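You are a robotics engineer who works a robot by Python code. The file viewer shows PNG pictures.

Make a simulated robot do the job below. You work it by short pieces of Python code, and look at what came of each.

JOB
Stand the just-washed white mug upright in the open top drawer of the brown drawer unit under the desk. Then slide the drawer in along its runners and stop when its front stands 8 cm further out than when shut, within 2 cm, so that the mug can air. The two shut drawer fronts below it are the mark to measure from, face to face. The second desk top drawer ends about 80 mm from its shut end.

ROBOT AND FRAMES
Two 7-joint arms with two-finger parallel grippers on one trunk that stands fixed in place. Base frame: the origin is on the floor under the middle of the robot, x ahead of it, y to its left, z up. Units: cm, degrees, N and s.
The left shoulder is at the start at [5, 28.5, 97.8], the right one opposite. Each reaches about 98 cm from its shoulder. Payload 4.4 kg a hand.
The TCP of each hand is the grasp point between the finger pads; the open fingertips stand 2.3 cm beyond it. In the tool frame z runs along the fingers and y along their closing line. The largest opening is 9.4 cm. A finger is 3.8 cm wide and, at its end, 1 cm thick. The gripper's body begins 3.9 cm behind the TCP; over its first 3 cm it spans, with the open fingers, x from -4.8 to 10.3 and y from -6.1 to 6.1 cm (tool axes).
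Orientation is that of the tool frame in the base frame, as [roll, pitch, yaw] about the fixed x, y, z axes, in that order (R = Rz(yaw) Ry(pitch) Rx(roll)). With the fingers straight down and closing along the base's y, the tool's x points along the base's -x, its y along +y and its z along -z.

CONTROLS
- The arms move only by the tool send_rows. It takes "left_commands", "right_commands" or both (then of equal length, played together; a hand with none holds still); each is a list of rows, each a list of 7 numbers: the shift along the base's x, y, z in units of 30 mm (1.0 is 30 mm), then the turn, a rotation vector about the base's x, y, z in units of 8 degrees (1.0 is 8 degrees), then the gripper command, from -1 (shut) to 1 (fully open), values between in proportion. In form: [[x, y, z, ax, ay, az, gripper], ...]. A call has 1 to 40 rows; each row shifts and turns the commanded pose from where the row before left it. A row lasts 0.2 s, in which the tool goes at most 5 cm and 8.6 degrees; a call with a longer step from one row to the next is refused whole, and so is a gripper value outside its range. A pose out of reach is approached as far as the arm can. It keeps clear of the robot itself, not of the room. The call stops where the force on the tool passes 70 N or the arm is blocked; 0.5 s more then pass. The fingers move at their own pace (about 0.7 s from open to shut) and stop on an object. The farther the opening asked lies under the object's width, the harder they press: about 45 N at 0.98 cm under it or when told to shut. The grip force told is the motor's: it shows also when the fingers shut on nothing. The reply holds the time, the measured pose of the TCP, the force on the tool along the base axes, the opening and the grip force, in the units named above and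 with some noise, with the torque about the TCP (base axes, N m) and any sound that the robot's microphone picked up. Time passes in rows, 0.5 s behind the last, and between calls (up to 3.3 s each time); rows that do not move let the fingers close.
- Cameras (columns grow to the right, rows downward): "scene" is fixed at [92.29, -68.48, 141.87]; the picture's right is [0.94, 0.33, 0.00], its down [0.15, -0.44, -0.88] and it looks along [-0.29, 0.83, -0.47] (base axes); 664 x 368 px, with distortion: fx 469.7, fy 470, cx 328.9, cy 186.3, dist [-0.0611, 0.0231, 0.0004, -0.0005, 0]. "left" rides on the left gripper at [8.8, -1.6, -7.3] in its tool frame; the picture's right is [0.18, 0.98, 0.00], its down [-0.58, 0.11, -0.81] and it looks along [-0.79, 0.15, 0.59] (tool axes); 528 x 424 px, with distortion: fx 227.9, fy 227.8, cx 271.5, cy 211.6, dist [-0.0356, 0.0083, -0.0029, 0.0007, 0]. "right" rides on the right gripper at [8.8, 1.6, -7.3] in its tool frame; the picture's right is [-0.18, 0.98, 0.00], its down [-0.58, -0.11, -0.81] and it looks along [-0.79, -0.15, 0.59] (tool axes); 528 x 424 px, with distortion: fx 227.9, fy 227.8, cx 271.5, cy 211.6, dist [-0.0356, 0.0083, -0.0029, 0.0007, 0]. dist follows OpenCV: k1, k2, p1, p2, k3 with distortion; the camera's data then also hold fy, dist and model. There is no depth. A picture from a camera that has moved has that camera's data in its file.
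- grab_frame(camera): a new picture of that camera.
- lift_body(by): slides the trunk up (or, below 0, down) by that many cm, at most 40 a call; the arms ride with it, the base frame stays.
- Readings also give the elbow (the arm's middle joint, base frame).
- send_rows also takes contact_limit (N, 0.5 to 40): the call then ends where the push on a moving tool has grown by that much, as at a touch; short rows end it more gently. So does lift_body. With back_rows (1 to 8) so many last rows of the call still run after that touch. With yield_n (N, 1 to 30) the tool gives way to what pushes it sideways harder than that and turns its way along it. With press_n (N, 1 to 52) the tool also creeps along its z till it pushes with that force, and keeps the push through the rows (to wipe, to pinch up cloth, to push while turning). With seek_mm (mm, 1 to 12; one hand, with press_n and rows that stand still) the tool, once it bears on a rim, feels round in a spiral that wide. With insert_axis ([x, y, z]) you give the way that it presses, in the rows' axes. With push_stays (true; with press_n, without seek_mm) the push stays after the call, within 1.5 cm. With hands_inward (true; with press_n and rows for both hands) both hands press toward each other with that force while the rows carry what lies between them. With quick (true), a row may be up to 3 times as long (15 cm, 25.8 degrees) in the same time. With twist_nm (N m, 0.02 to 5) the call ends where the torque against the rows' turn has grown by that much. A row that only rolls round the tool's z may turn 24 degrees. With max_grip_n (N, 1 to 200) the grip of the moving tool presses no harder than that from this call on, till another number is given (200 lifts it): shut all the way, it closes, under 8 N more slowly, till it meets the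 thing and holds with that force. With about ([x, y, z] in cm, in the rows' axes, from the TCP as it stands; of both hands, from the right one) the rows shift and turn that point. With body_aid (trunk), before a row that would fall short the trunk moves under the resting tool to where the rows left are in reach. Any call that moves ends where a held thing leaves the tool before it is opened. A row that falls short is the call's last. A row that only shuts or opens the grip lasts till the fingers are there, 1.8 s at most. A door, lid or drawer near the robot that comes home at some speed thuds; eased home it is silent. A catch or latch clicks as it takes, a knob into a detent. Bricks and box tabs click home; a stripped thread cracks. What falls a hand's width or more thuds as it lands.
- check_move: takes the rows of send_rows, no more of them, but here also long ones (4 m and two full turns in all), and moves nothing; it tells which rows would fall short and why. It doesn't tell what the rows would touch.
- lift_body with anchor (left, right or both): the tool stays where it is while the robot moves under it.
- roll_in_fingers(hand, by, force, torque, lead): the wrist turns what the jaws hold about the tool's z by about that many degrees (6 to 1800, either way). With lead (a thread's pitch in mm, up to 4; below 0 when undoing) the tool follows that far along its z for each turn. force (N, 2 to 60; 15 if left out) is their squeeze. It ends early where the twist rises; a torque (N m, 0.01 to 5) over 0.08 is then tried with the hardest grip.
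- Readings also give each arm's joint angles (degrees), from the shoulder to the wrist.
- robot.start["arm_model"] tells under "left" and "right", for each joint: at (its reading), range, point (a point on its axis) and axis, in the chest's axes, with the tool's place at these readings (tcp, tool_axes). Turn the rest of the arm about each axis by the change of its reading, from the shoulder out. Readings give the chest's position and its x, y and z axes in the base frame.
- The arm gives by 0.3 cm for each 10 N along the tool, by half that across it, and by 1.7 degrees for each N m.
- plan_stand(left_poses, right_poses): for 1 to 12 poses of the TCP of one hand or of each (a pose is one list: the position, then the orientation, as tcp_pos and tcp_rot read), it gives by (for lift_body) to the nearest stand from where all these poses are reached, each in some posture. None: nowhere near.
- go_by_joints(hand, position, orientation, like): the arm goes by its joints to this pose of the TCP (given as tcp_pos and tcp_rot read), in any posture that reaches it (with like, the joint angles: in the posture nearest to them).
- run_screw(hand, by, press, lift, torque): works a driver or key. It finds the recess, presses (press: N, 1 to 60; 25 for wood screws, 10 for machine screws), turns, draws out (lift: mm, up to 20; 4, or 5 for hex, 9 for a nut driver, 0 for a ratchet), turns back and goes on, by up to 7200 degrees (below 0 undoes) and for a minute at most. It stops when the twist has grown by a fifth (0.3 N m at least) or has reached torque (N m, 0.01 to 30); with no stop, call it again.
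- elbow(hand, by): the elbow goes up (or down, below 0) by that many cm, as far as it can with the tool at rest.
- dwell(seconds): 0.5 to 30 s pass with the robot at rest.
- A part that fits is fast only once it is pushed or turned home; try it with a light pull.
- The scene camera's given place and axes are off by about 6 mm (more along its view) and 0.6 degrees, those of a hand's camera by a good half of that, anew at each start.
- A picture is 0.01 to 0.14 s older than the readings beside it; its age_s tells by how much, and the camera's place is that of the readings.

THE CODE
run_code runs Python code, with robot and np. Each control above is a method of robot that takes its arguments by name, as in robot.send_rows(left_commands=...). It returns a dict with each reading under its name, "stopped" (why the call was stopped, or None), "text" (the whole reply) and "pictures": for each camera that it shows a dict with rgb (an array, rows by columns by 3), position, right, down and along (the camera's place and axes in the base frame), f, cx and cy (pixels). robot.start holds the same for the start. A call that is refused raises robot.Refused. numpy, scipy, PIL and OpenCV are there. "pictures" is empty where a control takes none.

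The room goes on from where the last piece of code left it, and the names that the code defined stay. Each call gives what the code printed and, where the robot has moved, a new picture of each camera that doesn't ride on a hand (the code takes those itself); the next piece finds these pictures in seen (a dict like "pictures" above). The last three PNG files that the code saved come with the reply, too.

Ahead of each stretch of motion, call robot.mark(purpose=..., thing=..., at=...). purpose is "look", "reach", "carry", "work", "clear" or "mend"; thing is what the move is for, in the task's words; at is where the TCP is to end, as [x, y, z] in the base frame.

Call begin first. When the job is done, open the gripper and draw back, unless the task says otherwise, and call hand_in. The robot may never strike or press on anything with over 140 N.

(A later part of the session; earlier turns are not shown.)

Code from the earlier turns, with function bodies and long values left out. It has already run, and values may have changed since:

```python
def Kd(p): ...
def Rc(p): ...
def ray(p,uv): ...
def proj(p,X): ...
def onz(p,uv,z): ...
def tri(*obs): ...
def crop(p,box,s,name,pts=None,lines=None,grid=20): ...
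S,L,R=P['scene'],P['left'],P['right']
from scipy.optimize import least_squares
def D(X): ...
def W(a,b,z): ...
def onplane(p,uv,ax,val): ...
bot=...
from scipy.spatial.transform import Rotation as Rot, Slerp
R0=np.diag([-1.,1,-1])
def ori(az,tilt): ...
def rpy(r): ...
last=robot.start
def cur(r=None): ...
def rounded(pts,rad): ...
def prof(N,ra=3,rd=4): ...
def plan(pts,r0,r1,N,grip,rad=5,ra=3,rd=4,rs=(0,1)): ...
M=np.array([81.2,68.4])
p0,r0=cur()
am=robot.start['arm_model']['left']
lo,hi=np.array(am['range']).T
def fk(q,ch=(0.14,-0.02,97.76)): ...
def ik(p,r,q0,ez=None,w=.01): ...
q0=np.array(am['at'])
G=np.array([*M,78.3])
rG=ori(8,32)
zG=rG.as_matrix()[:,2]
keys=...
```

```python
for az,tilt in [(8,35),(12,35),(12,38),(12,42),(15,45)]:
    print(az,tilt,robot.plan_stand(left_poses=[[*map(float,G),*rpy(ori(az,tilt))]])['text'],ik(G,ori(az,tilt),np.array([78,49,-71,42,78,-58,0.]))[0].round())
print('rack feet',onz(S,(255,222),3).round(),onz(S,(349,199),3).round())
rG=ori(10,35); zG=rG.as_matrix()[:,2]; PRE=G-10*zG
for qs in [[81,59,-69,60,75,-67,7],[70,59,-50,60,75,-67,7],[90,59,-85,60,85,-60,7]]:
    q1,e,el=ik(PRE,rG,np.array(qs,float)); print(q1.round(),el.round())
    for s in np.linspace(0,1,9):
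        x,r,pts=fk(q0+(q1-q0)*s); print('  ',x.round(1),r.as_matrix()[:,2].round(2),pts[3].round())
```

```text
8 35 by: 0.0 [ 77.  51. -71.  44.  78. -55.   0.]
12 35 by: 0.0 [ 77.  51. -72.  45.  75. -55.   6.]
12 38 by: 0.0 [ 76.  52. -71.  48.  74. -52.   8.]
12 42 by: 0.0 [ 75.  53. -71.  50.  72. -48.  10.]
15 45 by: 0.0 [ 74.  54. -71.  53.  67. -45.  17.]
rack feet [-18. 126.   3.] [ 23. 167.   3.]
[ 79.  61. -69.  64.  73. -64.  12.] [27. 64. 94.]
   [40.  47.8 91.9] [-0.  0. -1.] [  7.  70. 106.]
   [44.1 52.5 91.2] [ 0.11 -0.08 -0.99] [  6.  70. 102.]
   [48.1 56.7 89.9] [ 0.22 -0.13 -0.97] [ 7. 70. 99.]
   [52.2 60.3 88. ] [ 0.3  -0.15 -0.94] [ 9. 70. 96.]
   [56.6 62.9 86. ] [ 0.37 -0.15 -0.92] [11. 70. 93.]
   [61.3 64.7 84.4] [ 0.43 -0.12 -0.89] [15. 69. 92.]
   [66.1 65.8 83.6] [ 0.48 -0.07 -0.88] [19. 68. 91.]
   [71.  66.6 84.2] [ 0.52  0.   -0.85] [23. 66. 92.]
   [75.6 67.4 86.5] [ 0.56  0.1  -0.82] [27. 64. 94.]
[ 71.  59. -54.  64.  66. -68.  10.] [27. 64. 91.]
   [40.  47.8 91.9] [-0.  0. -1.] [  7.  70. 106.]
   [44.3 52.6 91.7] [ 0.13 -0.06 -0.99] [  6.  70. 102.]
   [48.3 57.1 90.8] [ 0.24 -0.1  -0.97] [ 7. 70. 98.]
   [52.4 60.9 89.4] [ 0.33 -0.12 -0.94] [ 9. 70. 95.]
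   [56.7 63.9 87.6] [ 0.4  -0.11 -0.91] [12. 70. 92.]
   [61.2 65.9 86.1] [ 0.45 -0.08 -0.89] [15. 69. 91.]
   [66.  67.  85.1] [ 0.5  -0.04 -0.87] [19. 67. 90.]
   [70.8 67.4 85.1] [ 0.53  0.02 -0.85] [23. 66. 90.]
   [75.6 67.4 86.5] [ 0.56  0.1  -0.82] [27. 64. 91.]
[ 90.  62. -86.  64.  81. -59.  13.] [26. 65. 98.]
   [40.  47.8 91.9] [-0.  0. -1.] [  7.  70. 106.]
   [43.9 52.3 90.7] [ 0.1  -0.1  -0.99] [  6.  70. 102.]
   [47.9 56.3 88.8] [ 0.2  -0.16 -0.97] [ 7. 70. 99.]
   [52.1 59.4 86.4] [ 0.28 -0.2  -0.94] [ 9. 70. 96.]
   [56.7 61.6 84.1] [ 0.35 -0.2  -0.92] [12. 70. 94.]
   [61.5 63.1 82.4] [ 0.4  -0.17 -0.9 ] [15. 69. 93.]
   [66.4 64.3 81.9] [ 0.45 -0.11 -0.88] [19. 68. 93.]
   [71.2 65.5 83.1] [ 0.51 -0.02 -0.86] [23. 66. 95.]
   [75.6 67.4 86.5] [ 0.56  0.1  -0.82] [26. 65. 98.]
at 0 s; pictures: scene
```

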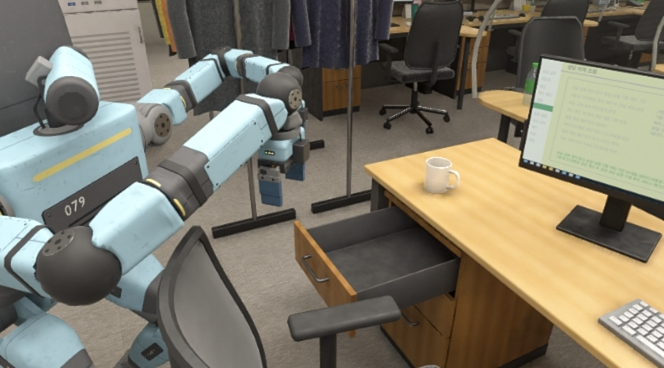

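```python
rG=ori(8,35); zG=rG.as_matrix()[:,2]; PRE=G-10*zG
robot.mark(purpose='reach',thing='white mug',at=[float(x) for x in G])
last=robot.go_by_joints(hand='left',position=[float(x) for x in PRE],orientation=rpy(rG),like=[77,60,-66,63,72,-65,9])
print(last['text'])
L1=robot.grab_frame(camera='left')['pictures']['left']
def circ(c,r,z): a=np.linspace(0,2*np.pi,60); return np.c_[c[0]+r*np.cos(a),c[1]+r*np.sin(a),0*a+z]
crop(L1,(0,0,528,424),2,'a.png',grid=0)
crop(L1,(180,0,380,180),5,'b.png',lines=[proj(L1,circ(M,4.15,79.8)),proj(L1,circ(M,4.1,71))])
```

```text
time_s: 3.7
left_tcp_pos: [75.61, 67.67, 86.4]
left_tcp_rot: [179.9, 34.6, -172.0]
left_wrist_force: [-0.1, -0.6, 0.0]
left_torque: [0.0, -0.02, -0.01]
left_gripper_width: 9.39
left_gripper_force: 0.1
left_joint angles: [78.5, 60.8, -67.2, 62.5, 74.2, -64.3, 8.6]
left_elbow: [26.75, 64.23, 94.21]
right_tcp_pos: [58.93, 1.17, 102.8]
right_tcp_rot: [179.9, 0.1, -179.9]
right_wrist_force: [0.3, 0.6, -1.3]
right_torque: [0.0, 0.02, -0.02]
right_gripper_width: 9.41
right_gripper_force: 0.1
right_joint angles: [99.5, 10.3, -73.0, 80.6, -83.4, 109.8, -107.1]
right_elbow: [46.11, -34.15, 105.3]
trunk travel left (down, up): [-5.7, 50.6]
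chest position: [0.15, -0.02, 97.76]
chest axes: [[1.0, 0.0, -0.0001], [0.0, 1.0, 0.0], [0.0001, 0.0, 1.0]]
at 4 s; pictures: scene, a.png, b.png
```

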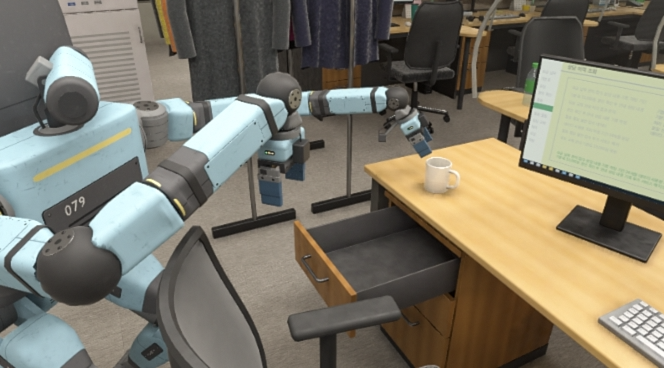

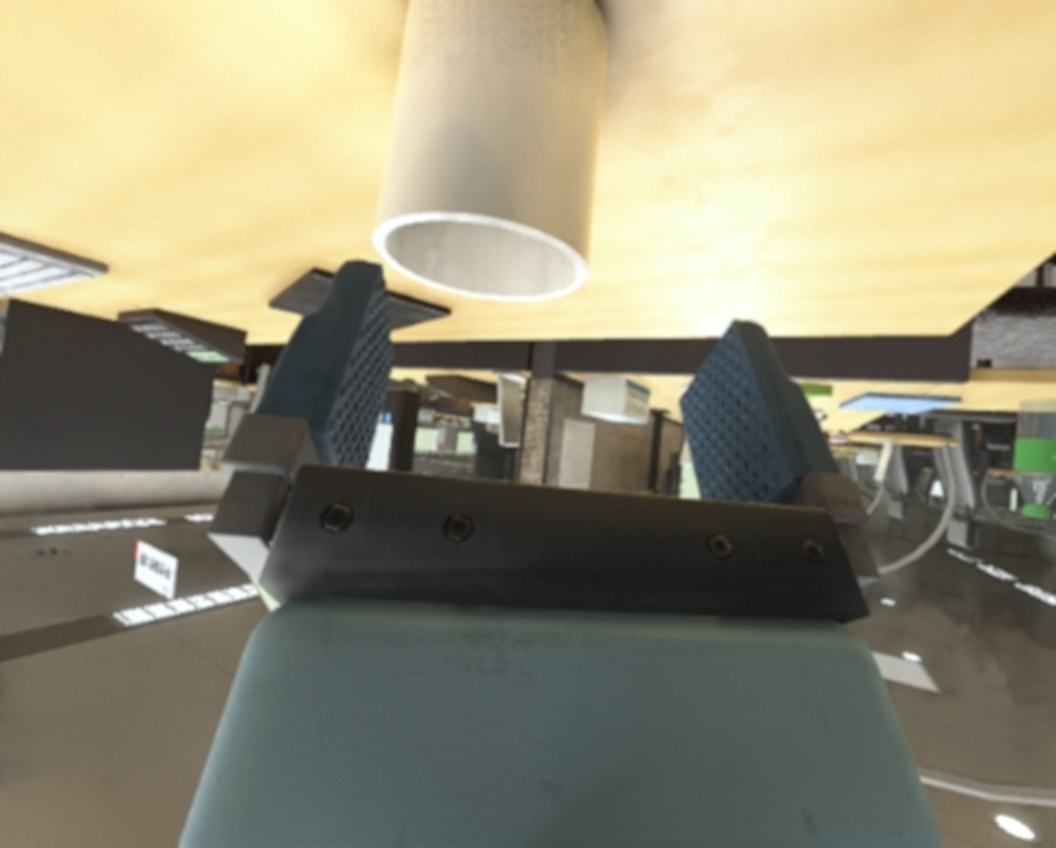

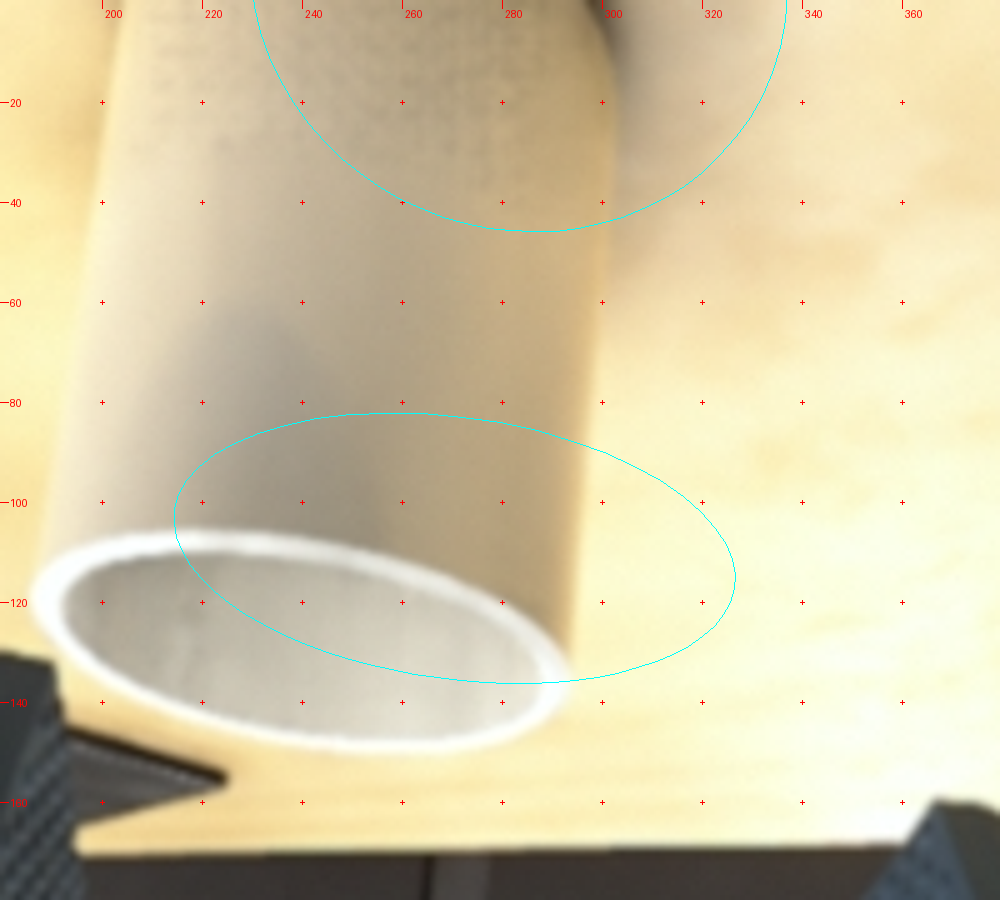

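```python
rimL=[(185.8,120),(190,112.5),(200,107.8),(220,105.3),(240,106.6),(260,111.3),(280,120.3),(290,128.5),(293.6,136),(289,143.5),(280,147.8),(260,150.3),(240,149),(220,144.7),(200,136.3),(190,128.5)]
rimS=[(425.2,161),(451.7,163.5),(436,156.5),(441,168.2),(430,157.4),(447,158.6),(430,166),(448,167.2)]
def res(q):
    return [np.linalg.norm(onz(S,u,q[3])[:2]-q[:2])-q[2] for u in rimS]+[2*(np.linalg.norm(onz(L1,u,q[3])[:2]-q[:2])-q[2]) for u in rimL]
f=least_squares(res,[81.3,66,4,81]); print(f.x.round(2),f.fun.round(2))
q=f.x; M=q[:2]
crop(L1,(160,0,420,260),4,'b.png',lines=[proj(L1,circ(M,q[2],q[3])),proj(L1,circ(M,q[2],71.5))])
p,r=cur(); Rm=r.as_matrix()
T=lambda v:p+np.array(v)@Rm.T
fl=[proj(L1,T([[1.9,s*4.7,-2],[1.9,s*4.7,2.3],[-1.9,s*4.7,2.3],[-1.9,s*4.7,-2]])) for s in (1,-1)]
crop(L1,(100,110,450,320),4,'a.png',lines=fl+[proj(L1,T([[0,0,-3],[0,0,12]]))])
S1=seen['scene']
crop(S1,(365,85,475,205),8,'c.png',lines=[proj(S1,circ(M,q[2],q[3])),proj(S1,circ(M,q[2],71.5))]+[proj(S1,T([[1.9,s*5.7,-2],[1.9,s*5.7,2.3],[-1.9,s*5.7,2.3],[-1.9,s*5.7,-2]])) for s in (1,-1)])
# symmetric screw pairs in tool frame
def rt(u):
    o,v=ray(L1,u); return Rm.T@(o-p),Rm.T@v
for a,b in [((168,258),(406,275)),((228.5,263),(359.5,272))]:
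    for z in [-3.9,-5]:
        out=[]
        for u in (a,b):
            o,v=rt(u); out.append((o+v*(z-o[2])/v[2]).round(2))
        print(z,out)
for u,s in [((190,132.5),-1),((366.5,160),1),((196.5,180),-1),((339.5,200),1)]:
    o,v=rt(u); print((o+v*(s*4.7-o[1])/v[1]).round(2))
```

```text
[82.26 66.37  4.17 81.18] [ 0.82 -0.93 -0.51  0.89 -0.05 -1.25  1.23  0.19 -0.47 -0.43 -0.29 -0.09
  0.09  0.12  0.03 -0.02  0.02 -0.    0.14  0.34  0.47  0.36 -0.09 -0.39]
-3.9 [array([ 0.38, -4.  , -3.9 ]), array([ 0.5 ,  5.59, -3.9 ])]
-5 [array([ 3.  , -3.26, -5.  ]), array([ 3.08,  3.26, -5.  ])]
-3.9 [array([ 0.39, -1.82, -3.9 ]), array([ 0.48,  3.45, -3.9 ])]
-5 [array([ 3.  , -1.78, -5.  ]), array([ 3.07,  1.8 , -5.  ])]
[ 0.51 -4.7   3.27]
[1.53 4.7  1.94]
[-3.5  -4.7   3.54]
[-1.87  4.7   1.93]
at 4 s; pictures: b.png, a.png, c.png
```

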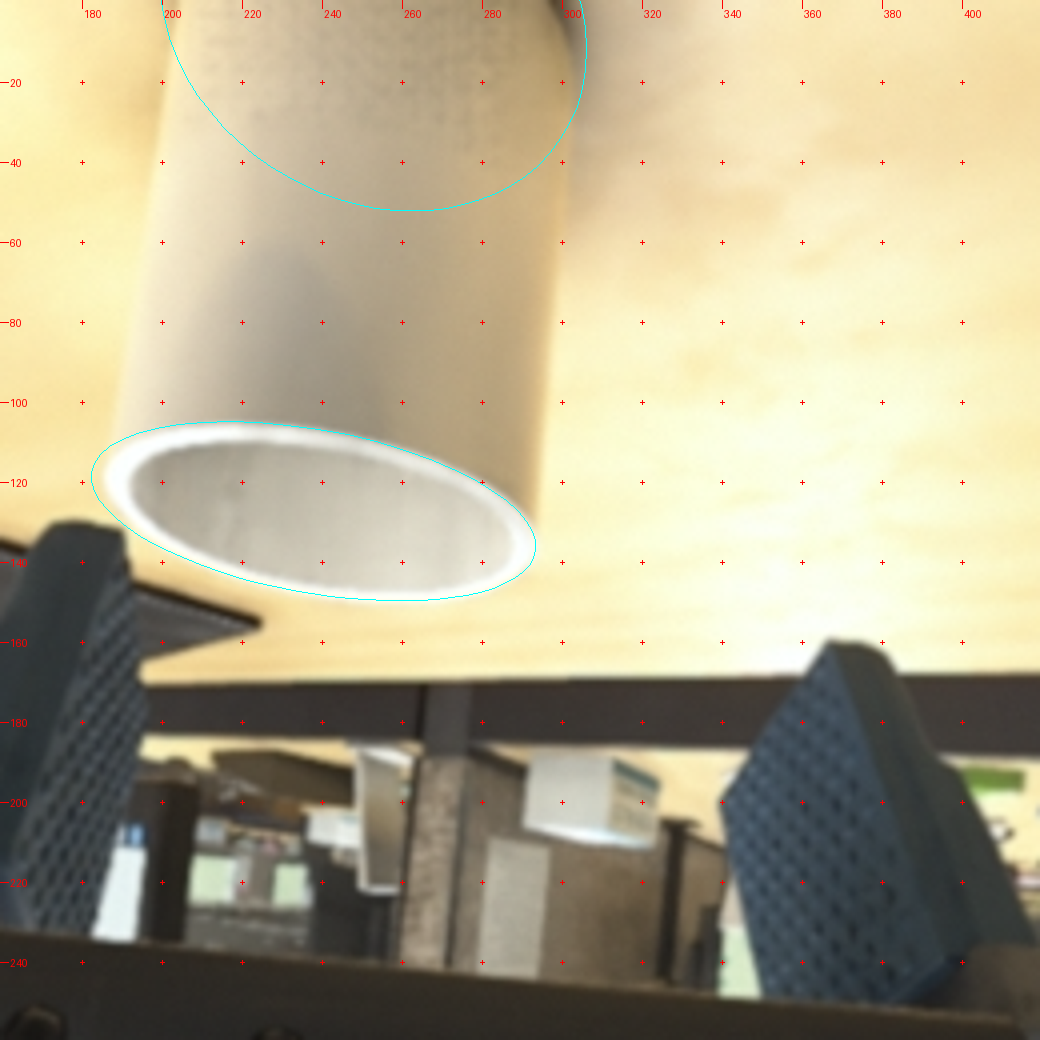

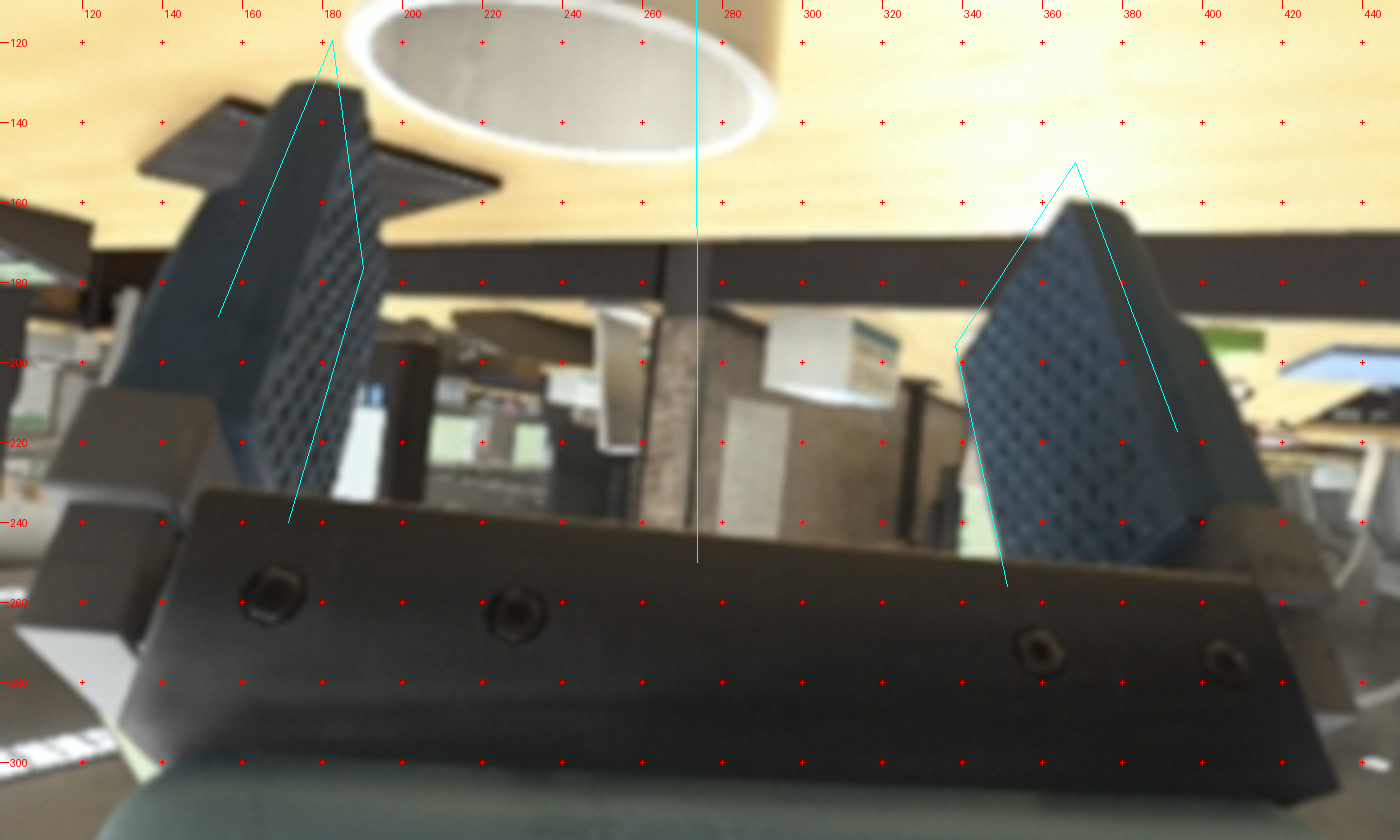

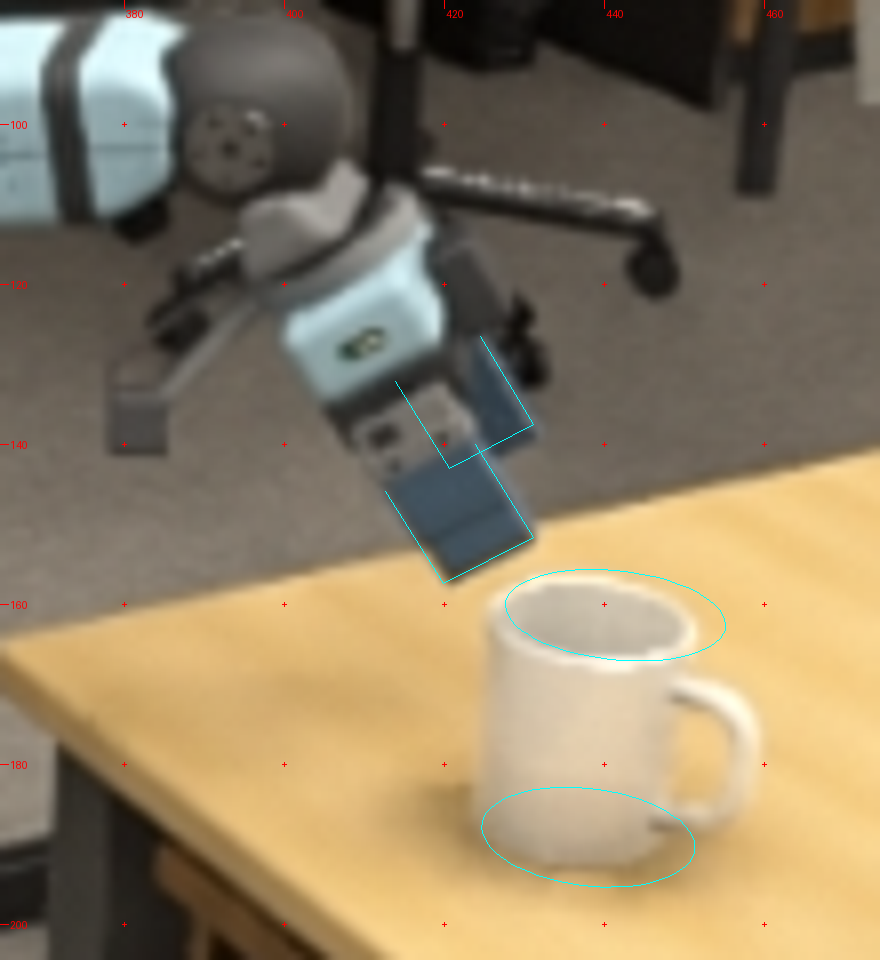

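```python
def adj(pic,Rm,d):
    o=dict(pic); dR=Rot.from_rotvec(Rm@np.radians(d[3:6])).as_matrix()
    o['position']=np.array(pic['position'])+Rm@d[:3]
    for k in ('right','down','along'): o[k]=dR@np.array(pic[k])
    return o
def cdist(pic,c,r,z,uvs):
    a=np.linspace(0,2*np.pi,721); C=proj(pic,np.c_[c[0]+r*np.cos(a),c[1]+r*np.sin(a),0*a+z]); out=[]
    for u in uvs:
        i=min(np.argmin(np.linalg.norm(C-u,axis=1)),719); tt=C[i+1]-C[i]; tt/=np.linalg.norm(tt); e=np.array(u)-C[i]; out.append(tt[0]*e[1]-tt[1]*e[0])
    return np.array(out)
def res(x):
    c,rad,z=x[:2],x[2],x[3]; d=x[4:10]; w,tz,sx,sz,y1,y2=x[10:16]
    Lx=adj(L1,Rm,d)
    fp=proj(Lx,T([[w,-4.7,tz],[-w,-4.7,tz],[w,4.7,tz],[-w,4.7,tz],[sx,-y1,sz],[sx,y1,sz],[sx,-y2,sz],[sx,y2,sz]]))-np.array([(190,132.5),(196.5,180),(366.5,160),(339.5,200),(168,258),(406,275),(228.5,263),(359.5,272)])
    return np.r_[cdist(S,c,rad+.08,z,rimS)/1.0,cdist(Lx,c,rad+.03,z,rimL)/.7,fp.ravel()/1.5,d[:3]/.25,d[3:]/.3,(w-1.8)/.15,(tz-2.25)/.1]
f=least_squares(res,[81.5,66.3,4,81,0,0,0,0,0,0,1.8,2.25,3,-5,3.26,1.8],diff_step=None); print(f.x.round(2),f.fun.round(1))
q=f.x; M=q[:2]; dL=q[4:10]
Lx=adj(L1,Rm,dL)
for zb in [71,71.5,72]: print(zb,cdist(S,M,q[2]-.1,zb,bot).round(1),cdist(Lx,M,q[2]-.1,zb,[(296,0),(300.5,9)]).round(1))
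crop(L1,(160,0,420,260),4,'b.png',lines=[proj(Lx,circ(M,q[2],q[3])),proj(Lx,circ(M,q[2],72))])
crop(S1,(365,85,475,205),8,'c.png',lines=[proj(S1,circ(M,q[2],q[3])),proj(S1,circ(M,q[2],72))])
```

```text
[ 8.154e+01  6.612e+01  3.970e+00  8.098e+01  4.000e-01 -2.600e-01
 -9.000e-02 -3.000e-02  5.500e-01  9.000e-02  1.730e+00  2.300e+00
  2.640e+00 -4.690e+00  3.760e+00  2.070e+00] [ 0.3 -0.5 -0.1  0.6 -0.2 -0.2  0.7  0.4 -0.5 -0.5 -0.1  0.4  0.9  0.7
 -0.1 -0.5 -0.2 -0.4  0.1  0.4  0.8  0.9  0.5 -0.1  0.  -0.1 -0.7  0.8
  0.1 -0.   0.5 -0.3  0.1 -0.3  0.   0.3 -0.  -0.2 -0.1  0.3  1.6 -1.1
 -0.4 -0.1  1.8  0.3 -0.4  0.5]
71 [-3.  -2.9 -3.2 -1.9  0.6] [-7.9 -4.3]
71.5 [-1.6 -1.6 -2.  -1.2 -0.4] [-5.4 -3.3]
72 [-0.2 -0.2 -0.7 -0.2 -0.9] [-2.  -1.3]
at 4 s; pictures: b.png, c.png
```

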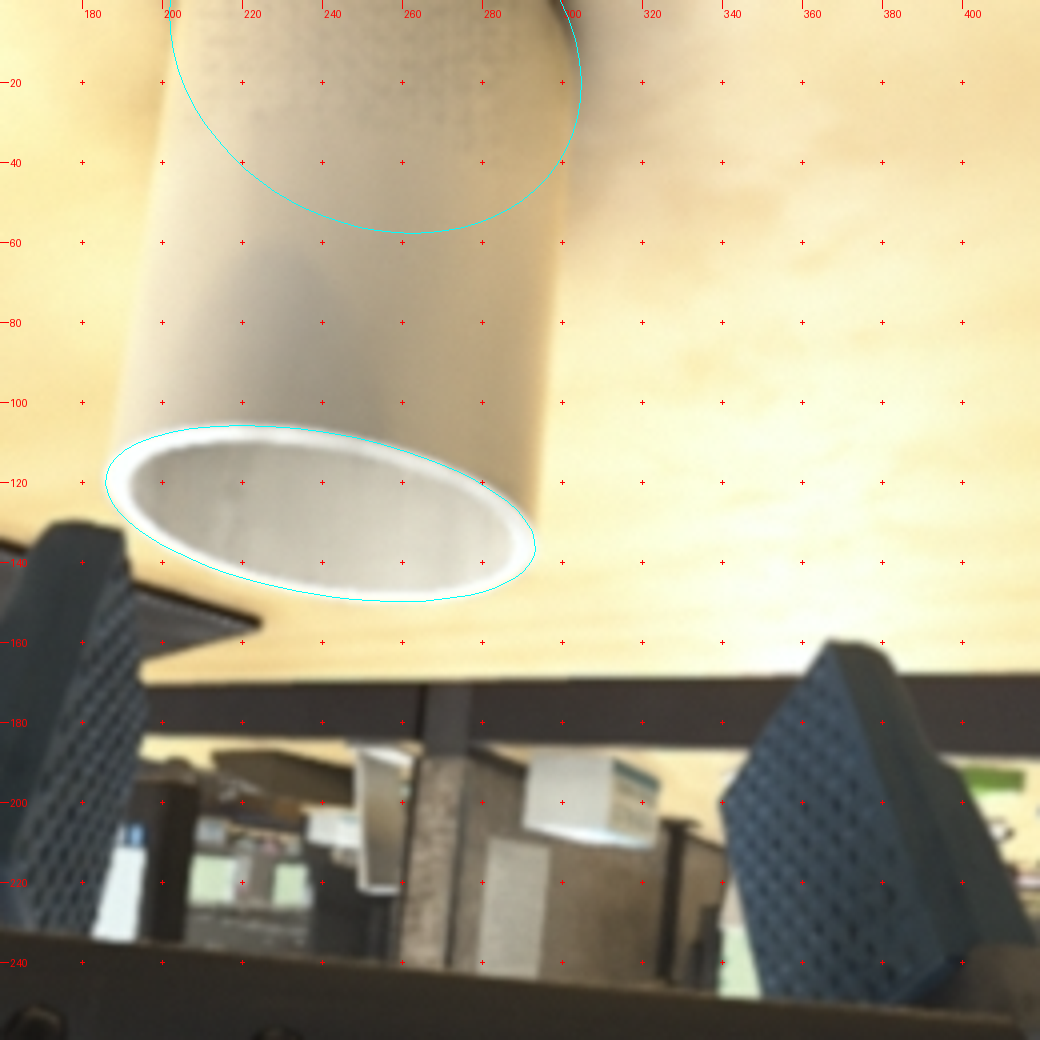

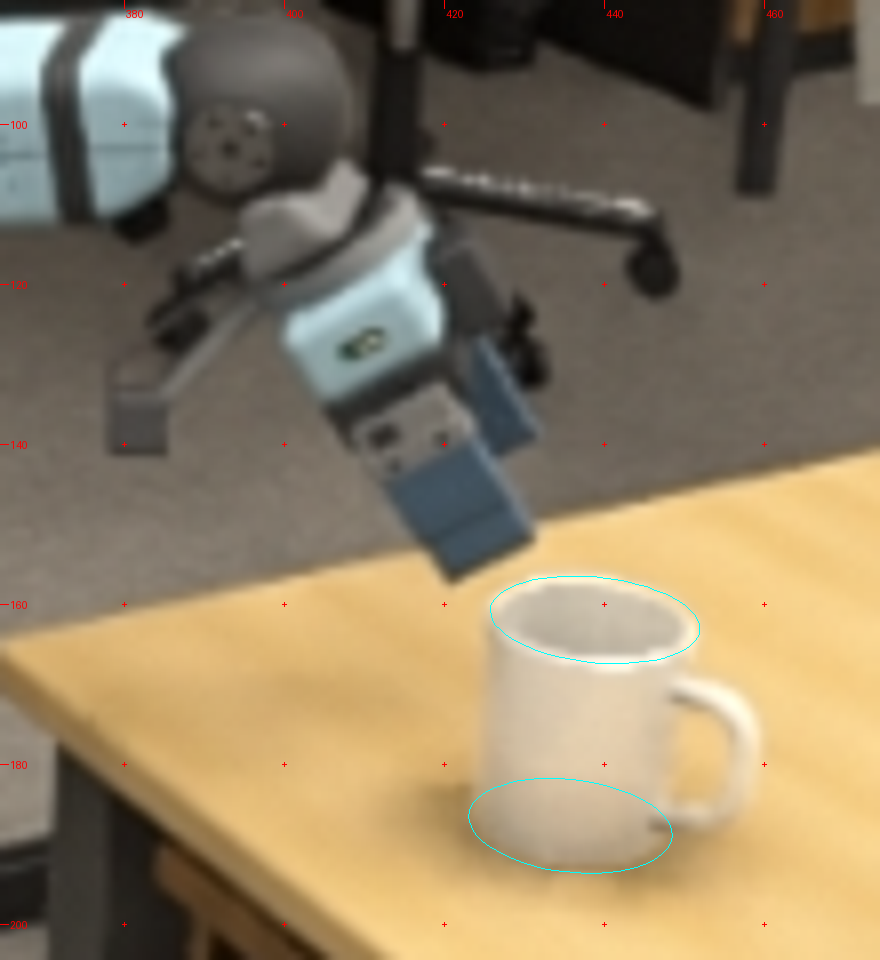

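```python
def show(r):
    print({k:r[k] for k in r if k.startswith('left') or k in('stopped','time_s','chest position')})
    for l in r['text'].split('\n'):
        if not l.startswith(('left_','right_','chest','trunk','time_s')): print(l)
G=np.array([81.35,66.09,79.4]); p,r=cur()
rows,X,Rs=plan([p,G-6*zG,G],r,rG,9,1,rad=1.5,ra=2,rd=4)
ck=robot.check_move(left_commands=rows)['text']; print(ck)
if 'every row' in ck:
    robot.mark(purpose='reach',thing='white mug',at=G.tolist())
    last=robot.send_rows(left_commands=rows); show(last)
    if last['stopped'] is None and np.linalg.norm(last['left_wrist_force'])<4 and np.linalg.norm(cur()[0]-G)<.5:
        last=robot.send_rows(left_commands=[[0,0,0,0,0,0,-1]],max_grip_n=25); show(last)
    L2=robot.grab_frame(camera='left')['pictures']['left']; crop(L2,(0,0,528,424),2,'a.png',grid=0)
    S2=robot.grab_frame(camera='scene')['pictures']['scene']; crop(S2,(375,95,485,215),7,'b.png')
```

```text
every row is in reach
{'stopped': None, 'time_s': 5.9, 'left_tcp_pos': [81.27, 65.87, 79.38], 'left_tcp_rot': [-180.0, 35.4, -172.0], 'left_wrist_force': [-0.6, 0.2, 0.5], 'left_torque': [-0.03, 0.03, -0.02], 'left_gripper_width': 9.39, 'left_gripper_force': 0.0, 'left_joint angles': [75.2, 50.8, -66.8, 48.9, 72.7, -57.3, 4.6], 'left_elbow': [32.34, 59.92, 91.13], "left joints allow a turn about the tool's z of": [170.0, -170.0], 'chest position': [0.14, -0.02, 97.76]}
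left joints allow a turn about the tool's z of: [170.0, -170.0]
{'stopped': None, 'time_s': 7.2, 'left_tcp_pos': [81.27, 65.86, 79.38], 'left_tcp_rot': [-180.0, 35.4, -172.0], 'left_wrist_force': [0.4, -0.4, 0.0], 'left_mean force': [0.19, -0.45, -0.21], 'left_torque': [0.01, 0.01, 0.04], 'left_gripper_width': 7.85, 'left_gripper_force': 22.3, 'left_joint angles': [75.1, 50.8, -66.8, 48.9, 72.7, -57.3, 4.6], 'left_elbow': [32.34, 59.92, 91.13], "left joints allow a turn about the tool's z of": [170.0, -170.0], 'chest position': [0.14, -0.02, 97.76]}
left joints allow a turn about the tool's z of: [170.0, -170.0]
at 7 s; pictures: scene, a.png, b.png
```

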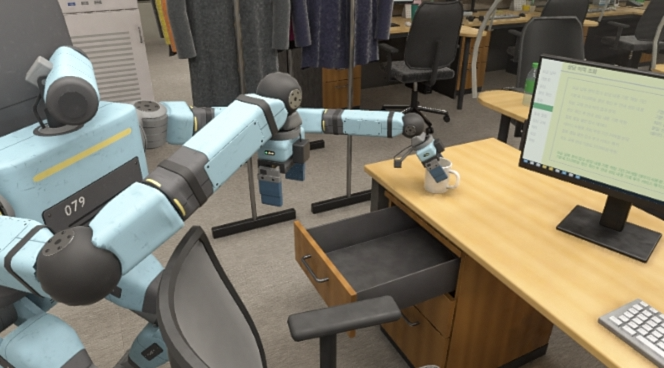

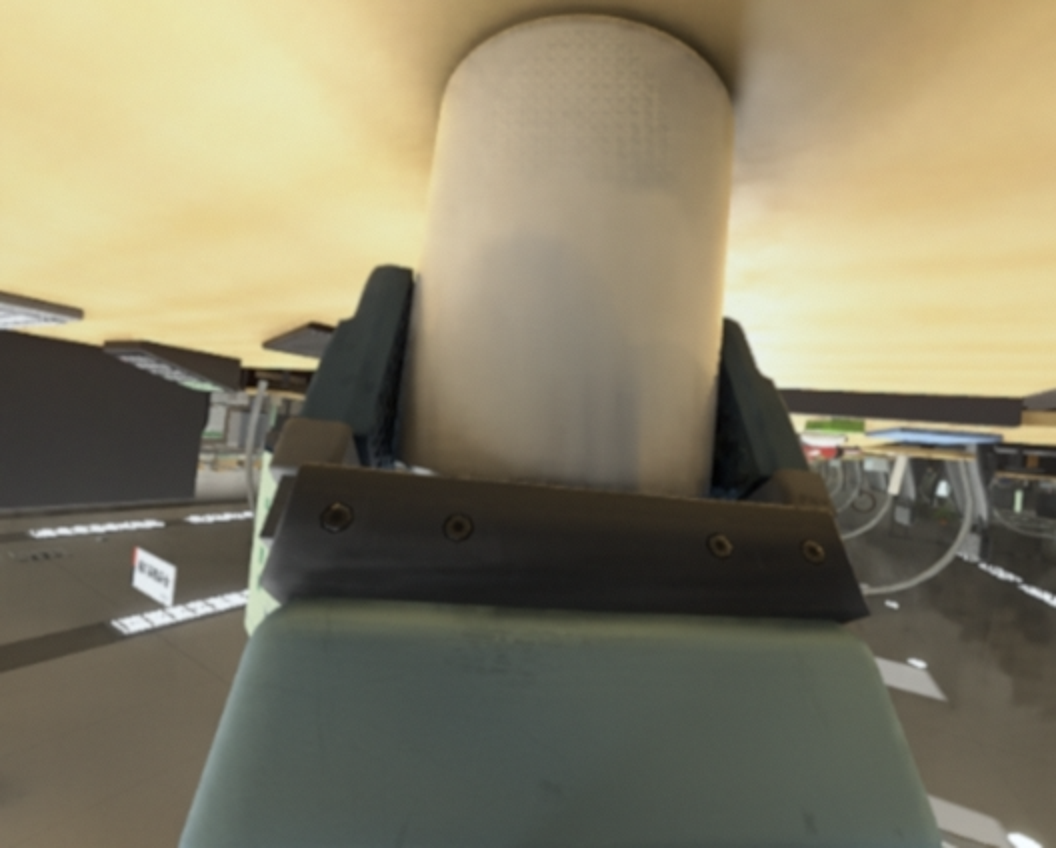

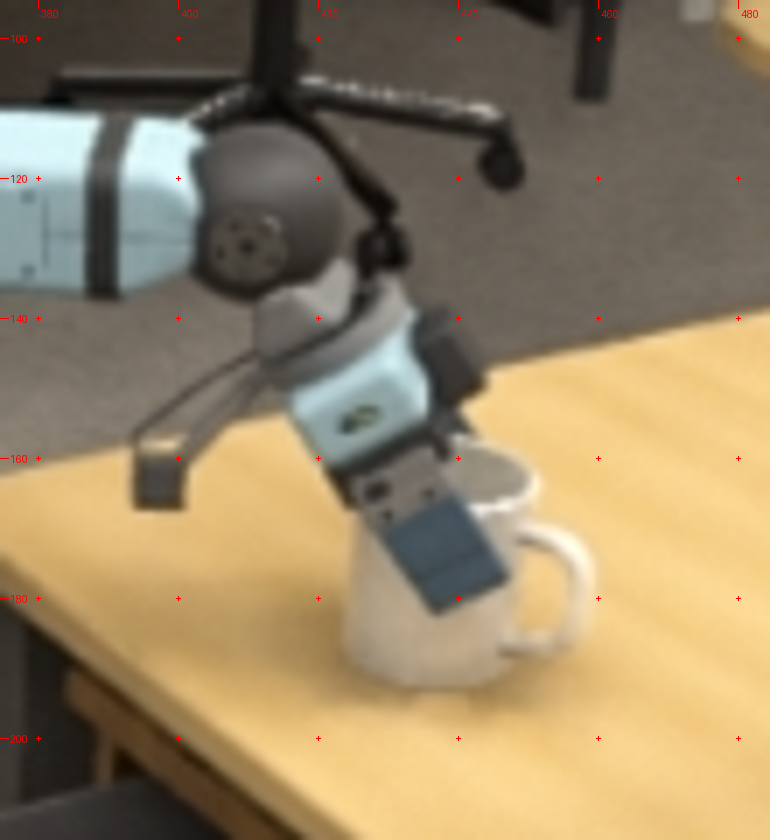

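```python
La=adj(L,r0.as_matrix(),dL)
print('TL',D(tri((S,(293.3,221)),(La,(261.3,27.5)))[0]),'TR',D(tri((S,(350.6,295.3)),(La,(111,158.3)),(R,(381,41)))[0]),'BL',D(tri((S,(294.8,258)),(La,(263.5,0)))[0]),'desk',D(tri((S,(364.5,165.5)),(La,(410.5,181)))[0]))
p,r=cur(); PL=W(19.8,-2,0); up=lambda z:np.array([0,0,z])
rows,X,Rs=plan([p,p+up(5),PL+up(p[2]+5),PL+up(59)],r,r,24,-1,rad=[4,9],ra=4,rd=5)
print(np.array([D(x) for x in X]).round(1).tolist())
ck=robot.check_move(left_commands=rows)['text']; print(ck)
if 'every row' in ck:
    robot.mark(purpose='carry',thing='white mug',at=(PL+up(56.5)).tolist())
    last=robot.send_rows(left_commands=rows); show(last)
    L3=robot.grab_frame(camera='left')['pictures']['left']; crop(L3,(0,0,528,424),2,'a.png',grid=0)
    S3=robot.grab_frame(camera='scene')['pictures']['scene']; crop(S3,(260,150,480,340),5,'b.png')
```

```text
TL [-0.31 19.51 62.52] TR [ -0.24 -19.21  62.56] BL [-0.41 19.63 48.05] desk [31.33 30.22 70.66]
[[42.4, 4.4, 79.4], [42.4, 4.4, 79.8], [42.4, 4.4, 80.9], [42.1, 4.3, 82.5], [40.6, 3.8, 84.0], [38.2, 3.2, 84.4], [35.8, 2.5, 84.4], [33.5, 1.8, 84.4], [31.1, 1.2, 84.4], [28.7, 0.5, 84.4], [26.4, -0.2, 84.2], [24.1, -0.8, 83.6], [22.1, -1.4, 82.3], [20.7, -1.7, 80.3], [20.0, -1.9, 78.0], [19.8, -2.0, 75.5], [19.8, -2.0, 73.0], [19.8, -2.0, 70.6], [19.8, -2.0, 68.1], [19.8, -2.0, 65.6], [19.8, -2.0, 63.3], [19.8, -2.0, 61.5], [19.8, -2.0, 60.2], [19.8, -2.0, 59.3], [19.8, -2.0, 59.0]]
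every row is in reach
{'stopped': None, 'time_s': 12.4, 'left_tcp_pos': [69.62, 45.69, 59.05], 'left_tcp_rot': [-180.0, 35.3, -172.0], 'left_wrist_force': [-0.1, 0.3, -2.9], 'left_torque': [0.03, 0.0, 0.02], 'left_gripper_width': 7.85, 'left_gripper_force': 22.7, 'left_joint angles': [57.0, 55.4, -78.1, 85.2, 43.7, -48.0, 53.2], 'left_elbow': [26.63, 62.17, 84.39], "left joints allow a turn about the tool's z of": [260.0, -180.0], 'chest position': [0.16, -0.0, 97.8]}
left joints allow a turn about the tool's z of: [260.0, -180.0]
at 12 s; pictures: scene, a.png, b.png
```

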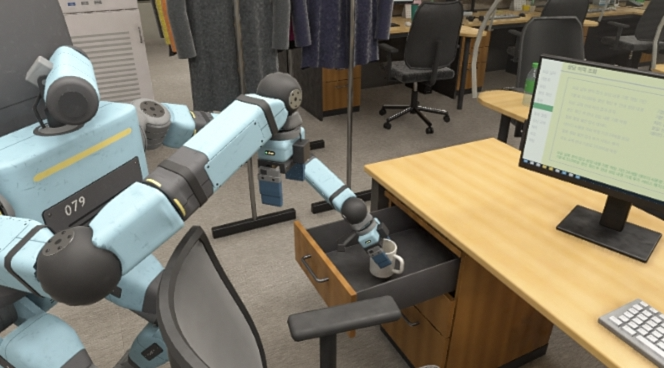

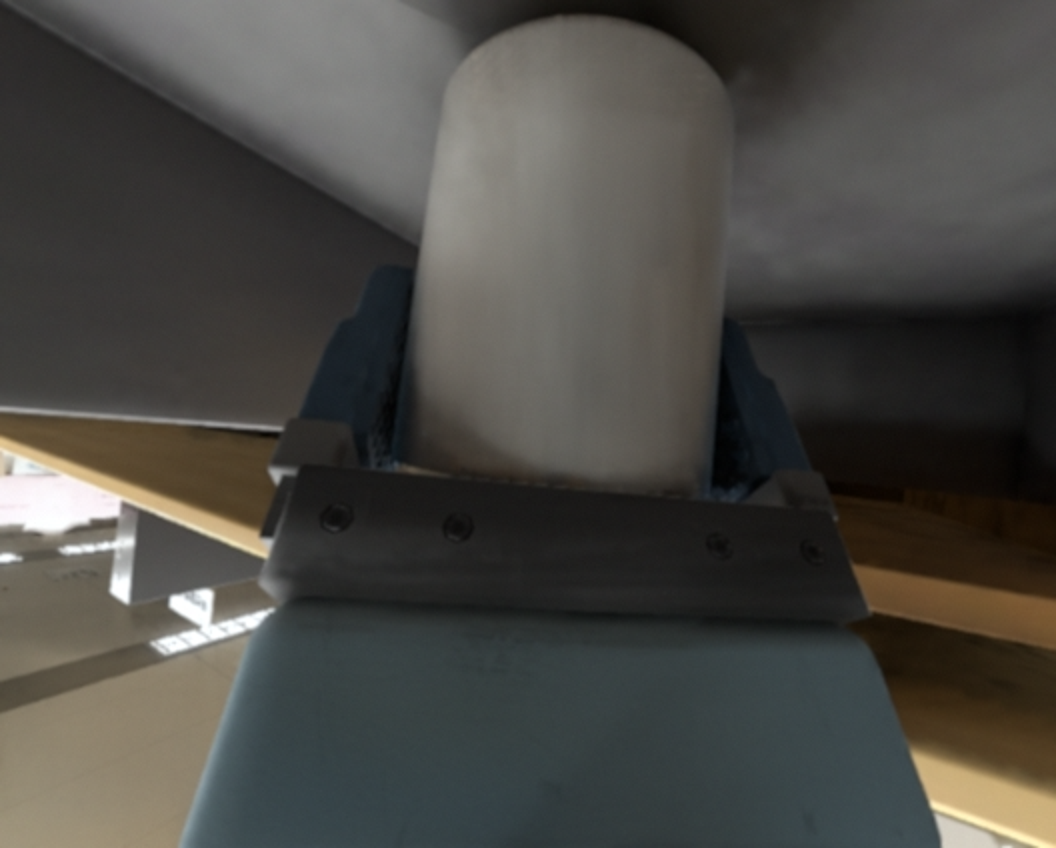

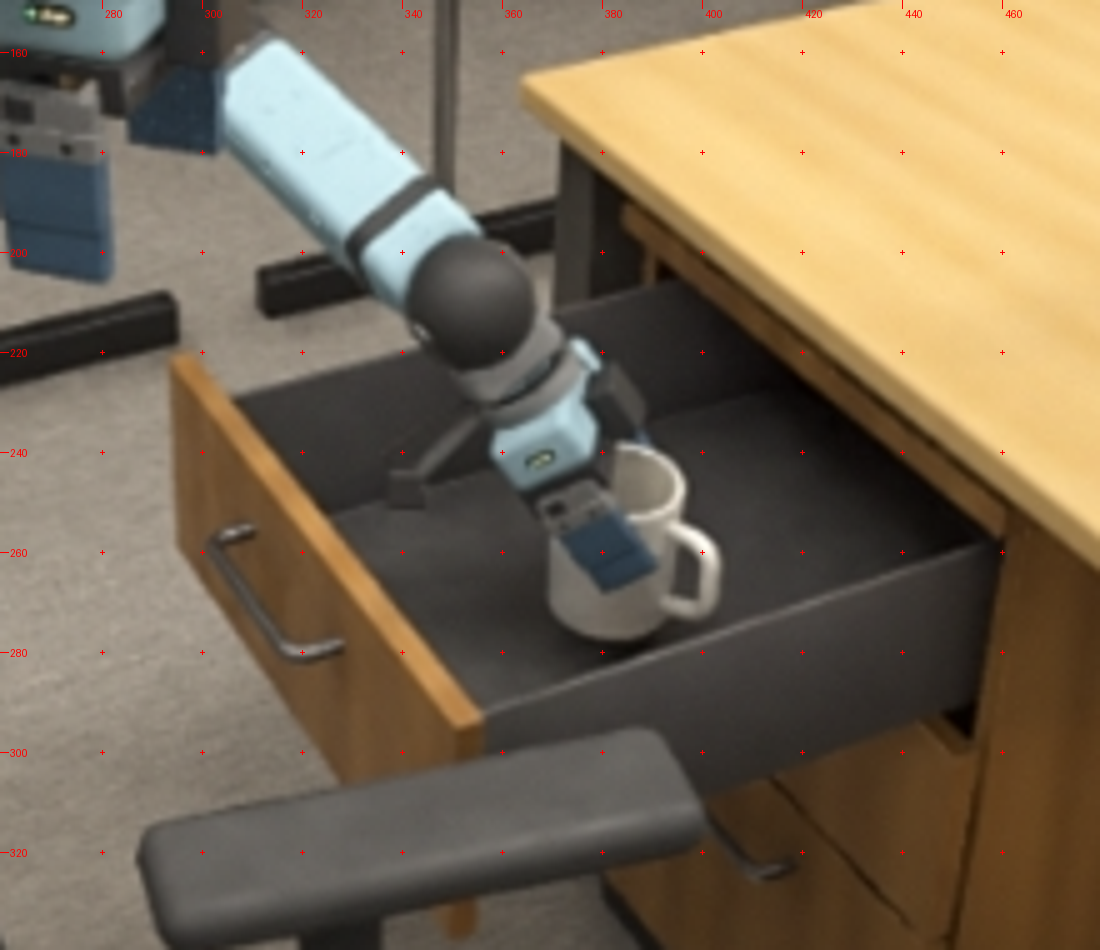

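```python
robot.mark(purpose='carry',thing='white mug',at=(PL+up(56.5)).tolist())
last=robot.send_rows(left_commands=[[0,0,-.35/3,0,0,0,-1]]*4+[[0,0,-.22/3,0,0,0,-1]]*13,contact_limit=2.5); show(last)
L4=robot.grab_frame(camera='left')['pictures']['left']; crop(L4,(0,0,528,424),2,'a.png',grid=0)
S4=robot.grab_frame(camera='scene')['pictures']['scene']; crop(S4,(260,150,480,340),5,'b.png')
```

```text
{'stopped': "stopped in row 10 (left hand): the force on the tool changed by as much as was asked; the commanded pose now lies on the row's line, as far along as the tool got", 'time_s': 14.8, 'left_tcp_pos': [69.66, 45.6, 56.85], 'left_tcp_rot': [-180.0, 35.3, -172.0], 'left_wrist_force': [-0.3, 0.3, -3.4], 'left_torque': [0.01, 0.03, 0.0], 'left_gripper_width': 7.85, 'left_gripper_force': 22.4, 'left_joint angles': [55.5, 54.4, -78.1, 83.4, 42.5, -46.3, 53.7], 'left_elbow': [26.76, 61.5, 83.46], "left joints allow a turn about the tool's z of": [260.0, -180.0], 'chest position': [0.16, -0.01, 97.79]}
left joints allow a turn about the tool's z of: [260.0, -180.0]
stopped in row 10 (left hand): the force on the tool changed by as much as was asked; the commanded pose now lies on the row's line, as far along as the tool got
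at 15 s; pictures: scene, a.png, b.png
```

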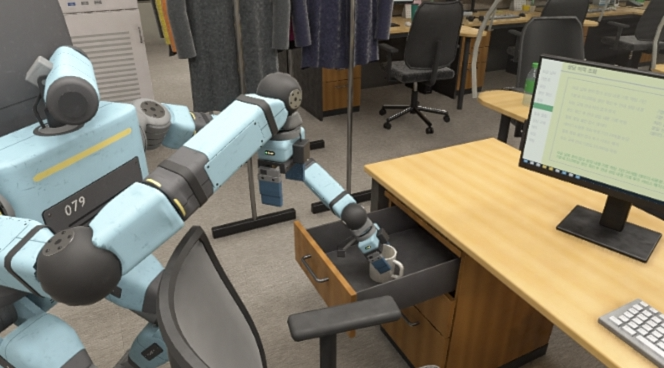

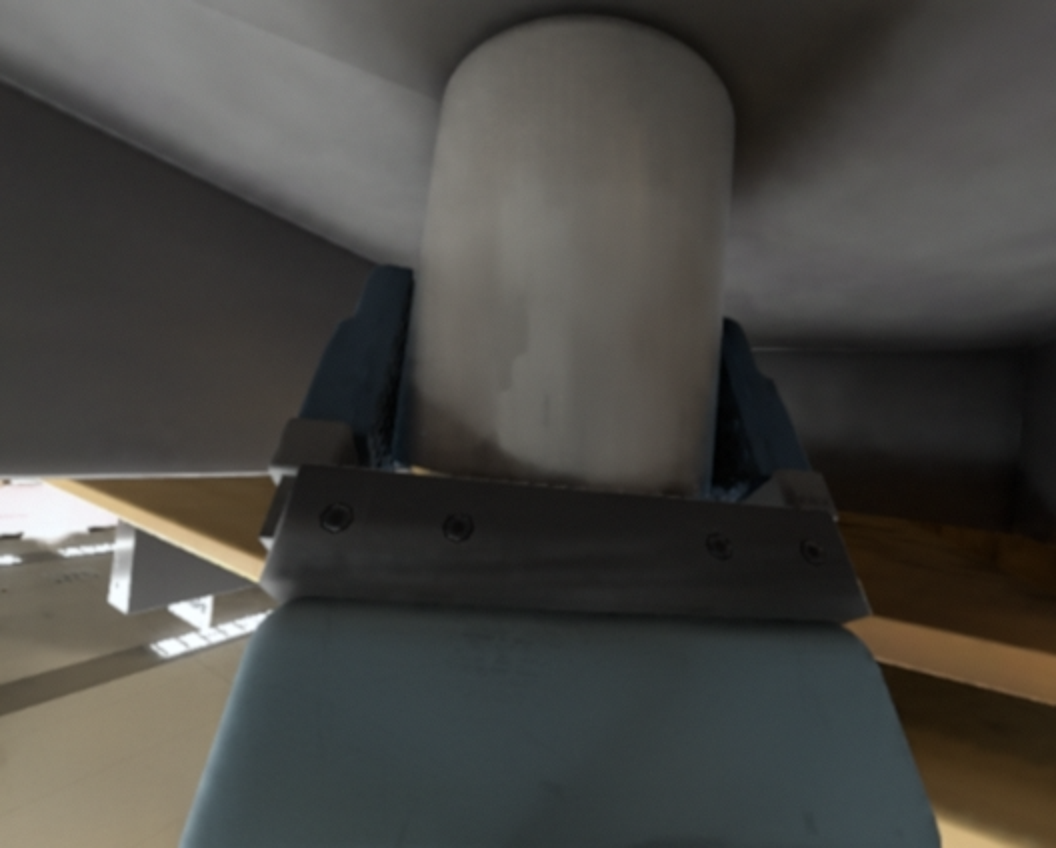

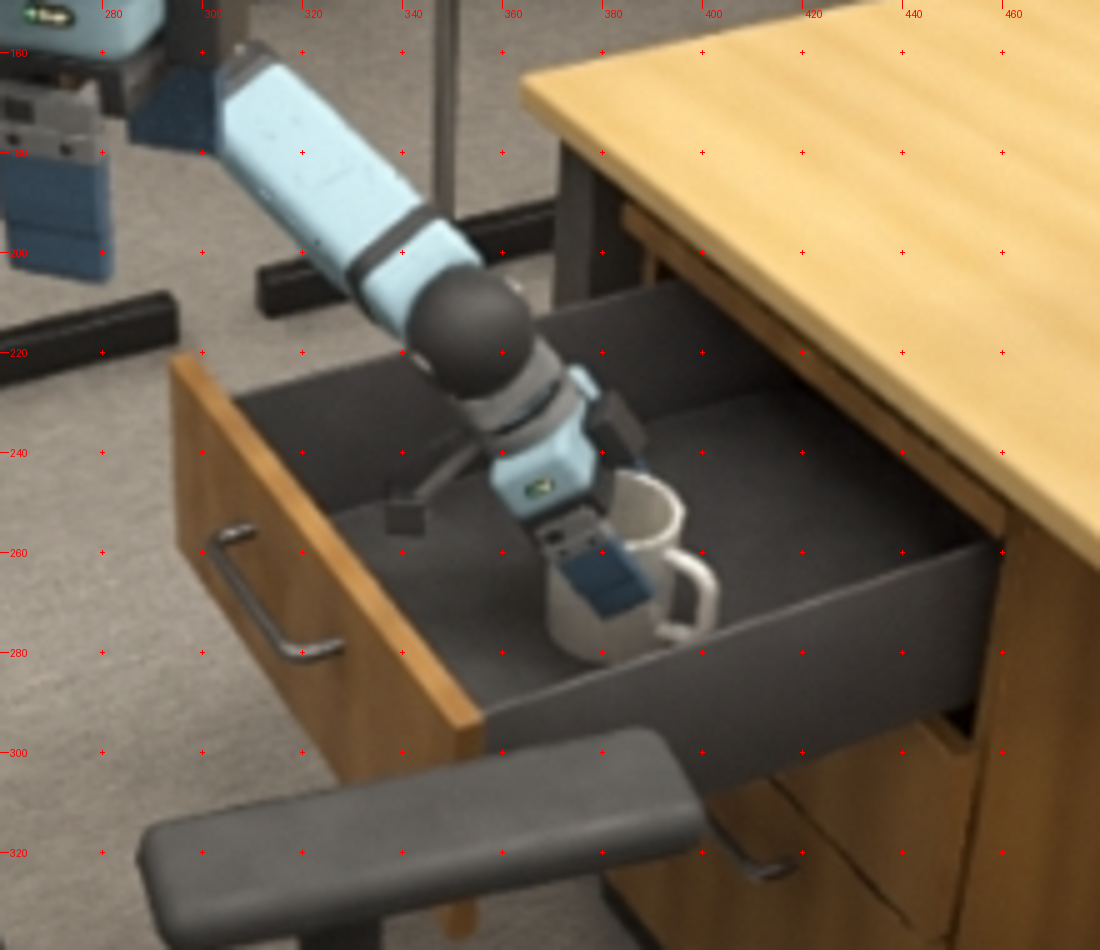

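```python
last=robot.send_rows(left_commands=[[0,0,-.15/3,0,0,0,-1]]); show(last)
```

```text
{'stopped': None, 'time_s': 15.2, 'left_tcp_pos': [69.54, 45.68, 56.94], 'left_tcp_rot': [-180.0, 35.4, -172.0], 'left_wrist_force': [0.0, -0.9, -1.7], 'left_torque': [-0.04, -0.04, -0.01], 'left_gripper_width': 7.85, 'left_gripper_force': 22.5, 'left_joint angles': [55.4, 54.4, -78.0, 83.5, 42.3, -46.3, 53.8], 'left_elbow': [26.76, 61.5, 83.46], "left joints allow a turn about the tool's z of": [260.0, -180.0], 'chest position': [0.14, -0.02, 97.8]}
left joints allow a turn about the tool's z of: [260.0, -180.0]
at 15 s; pictures: scene
```

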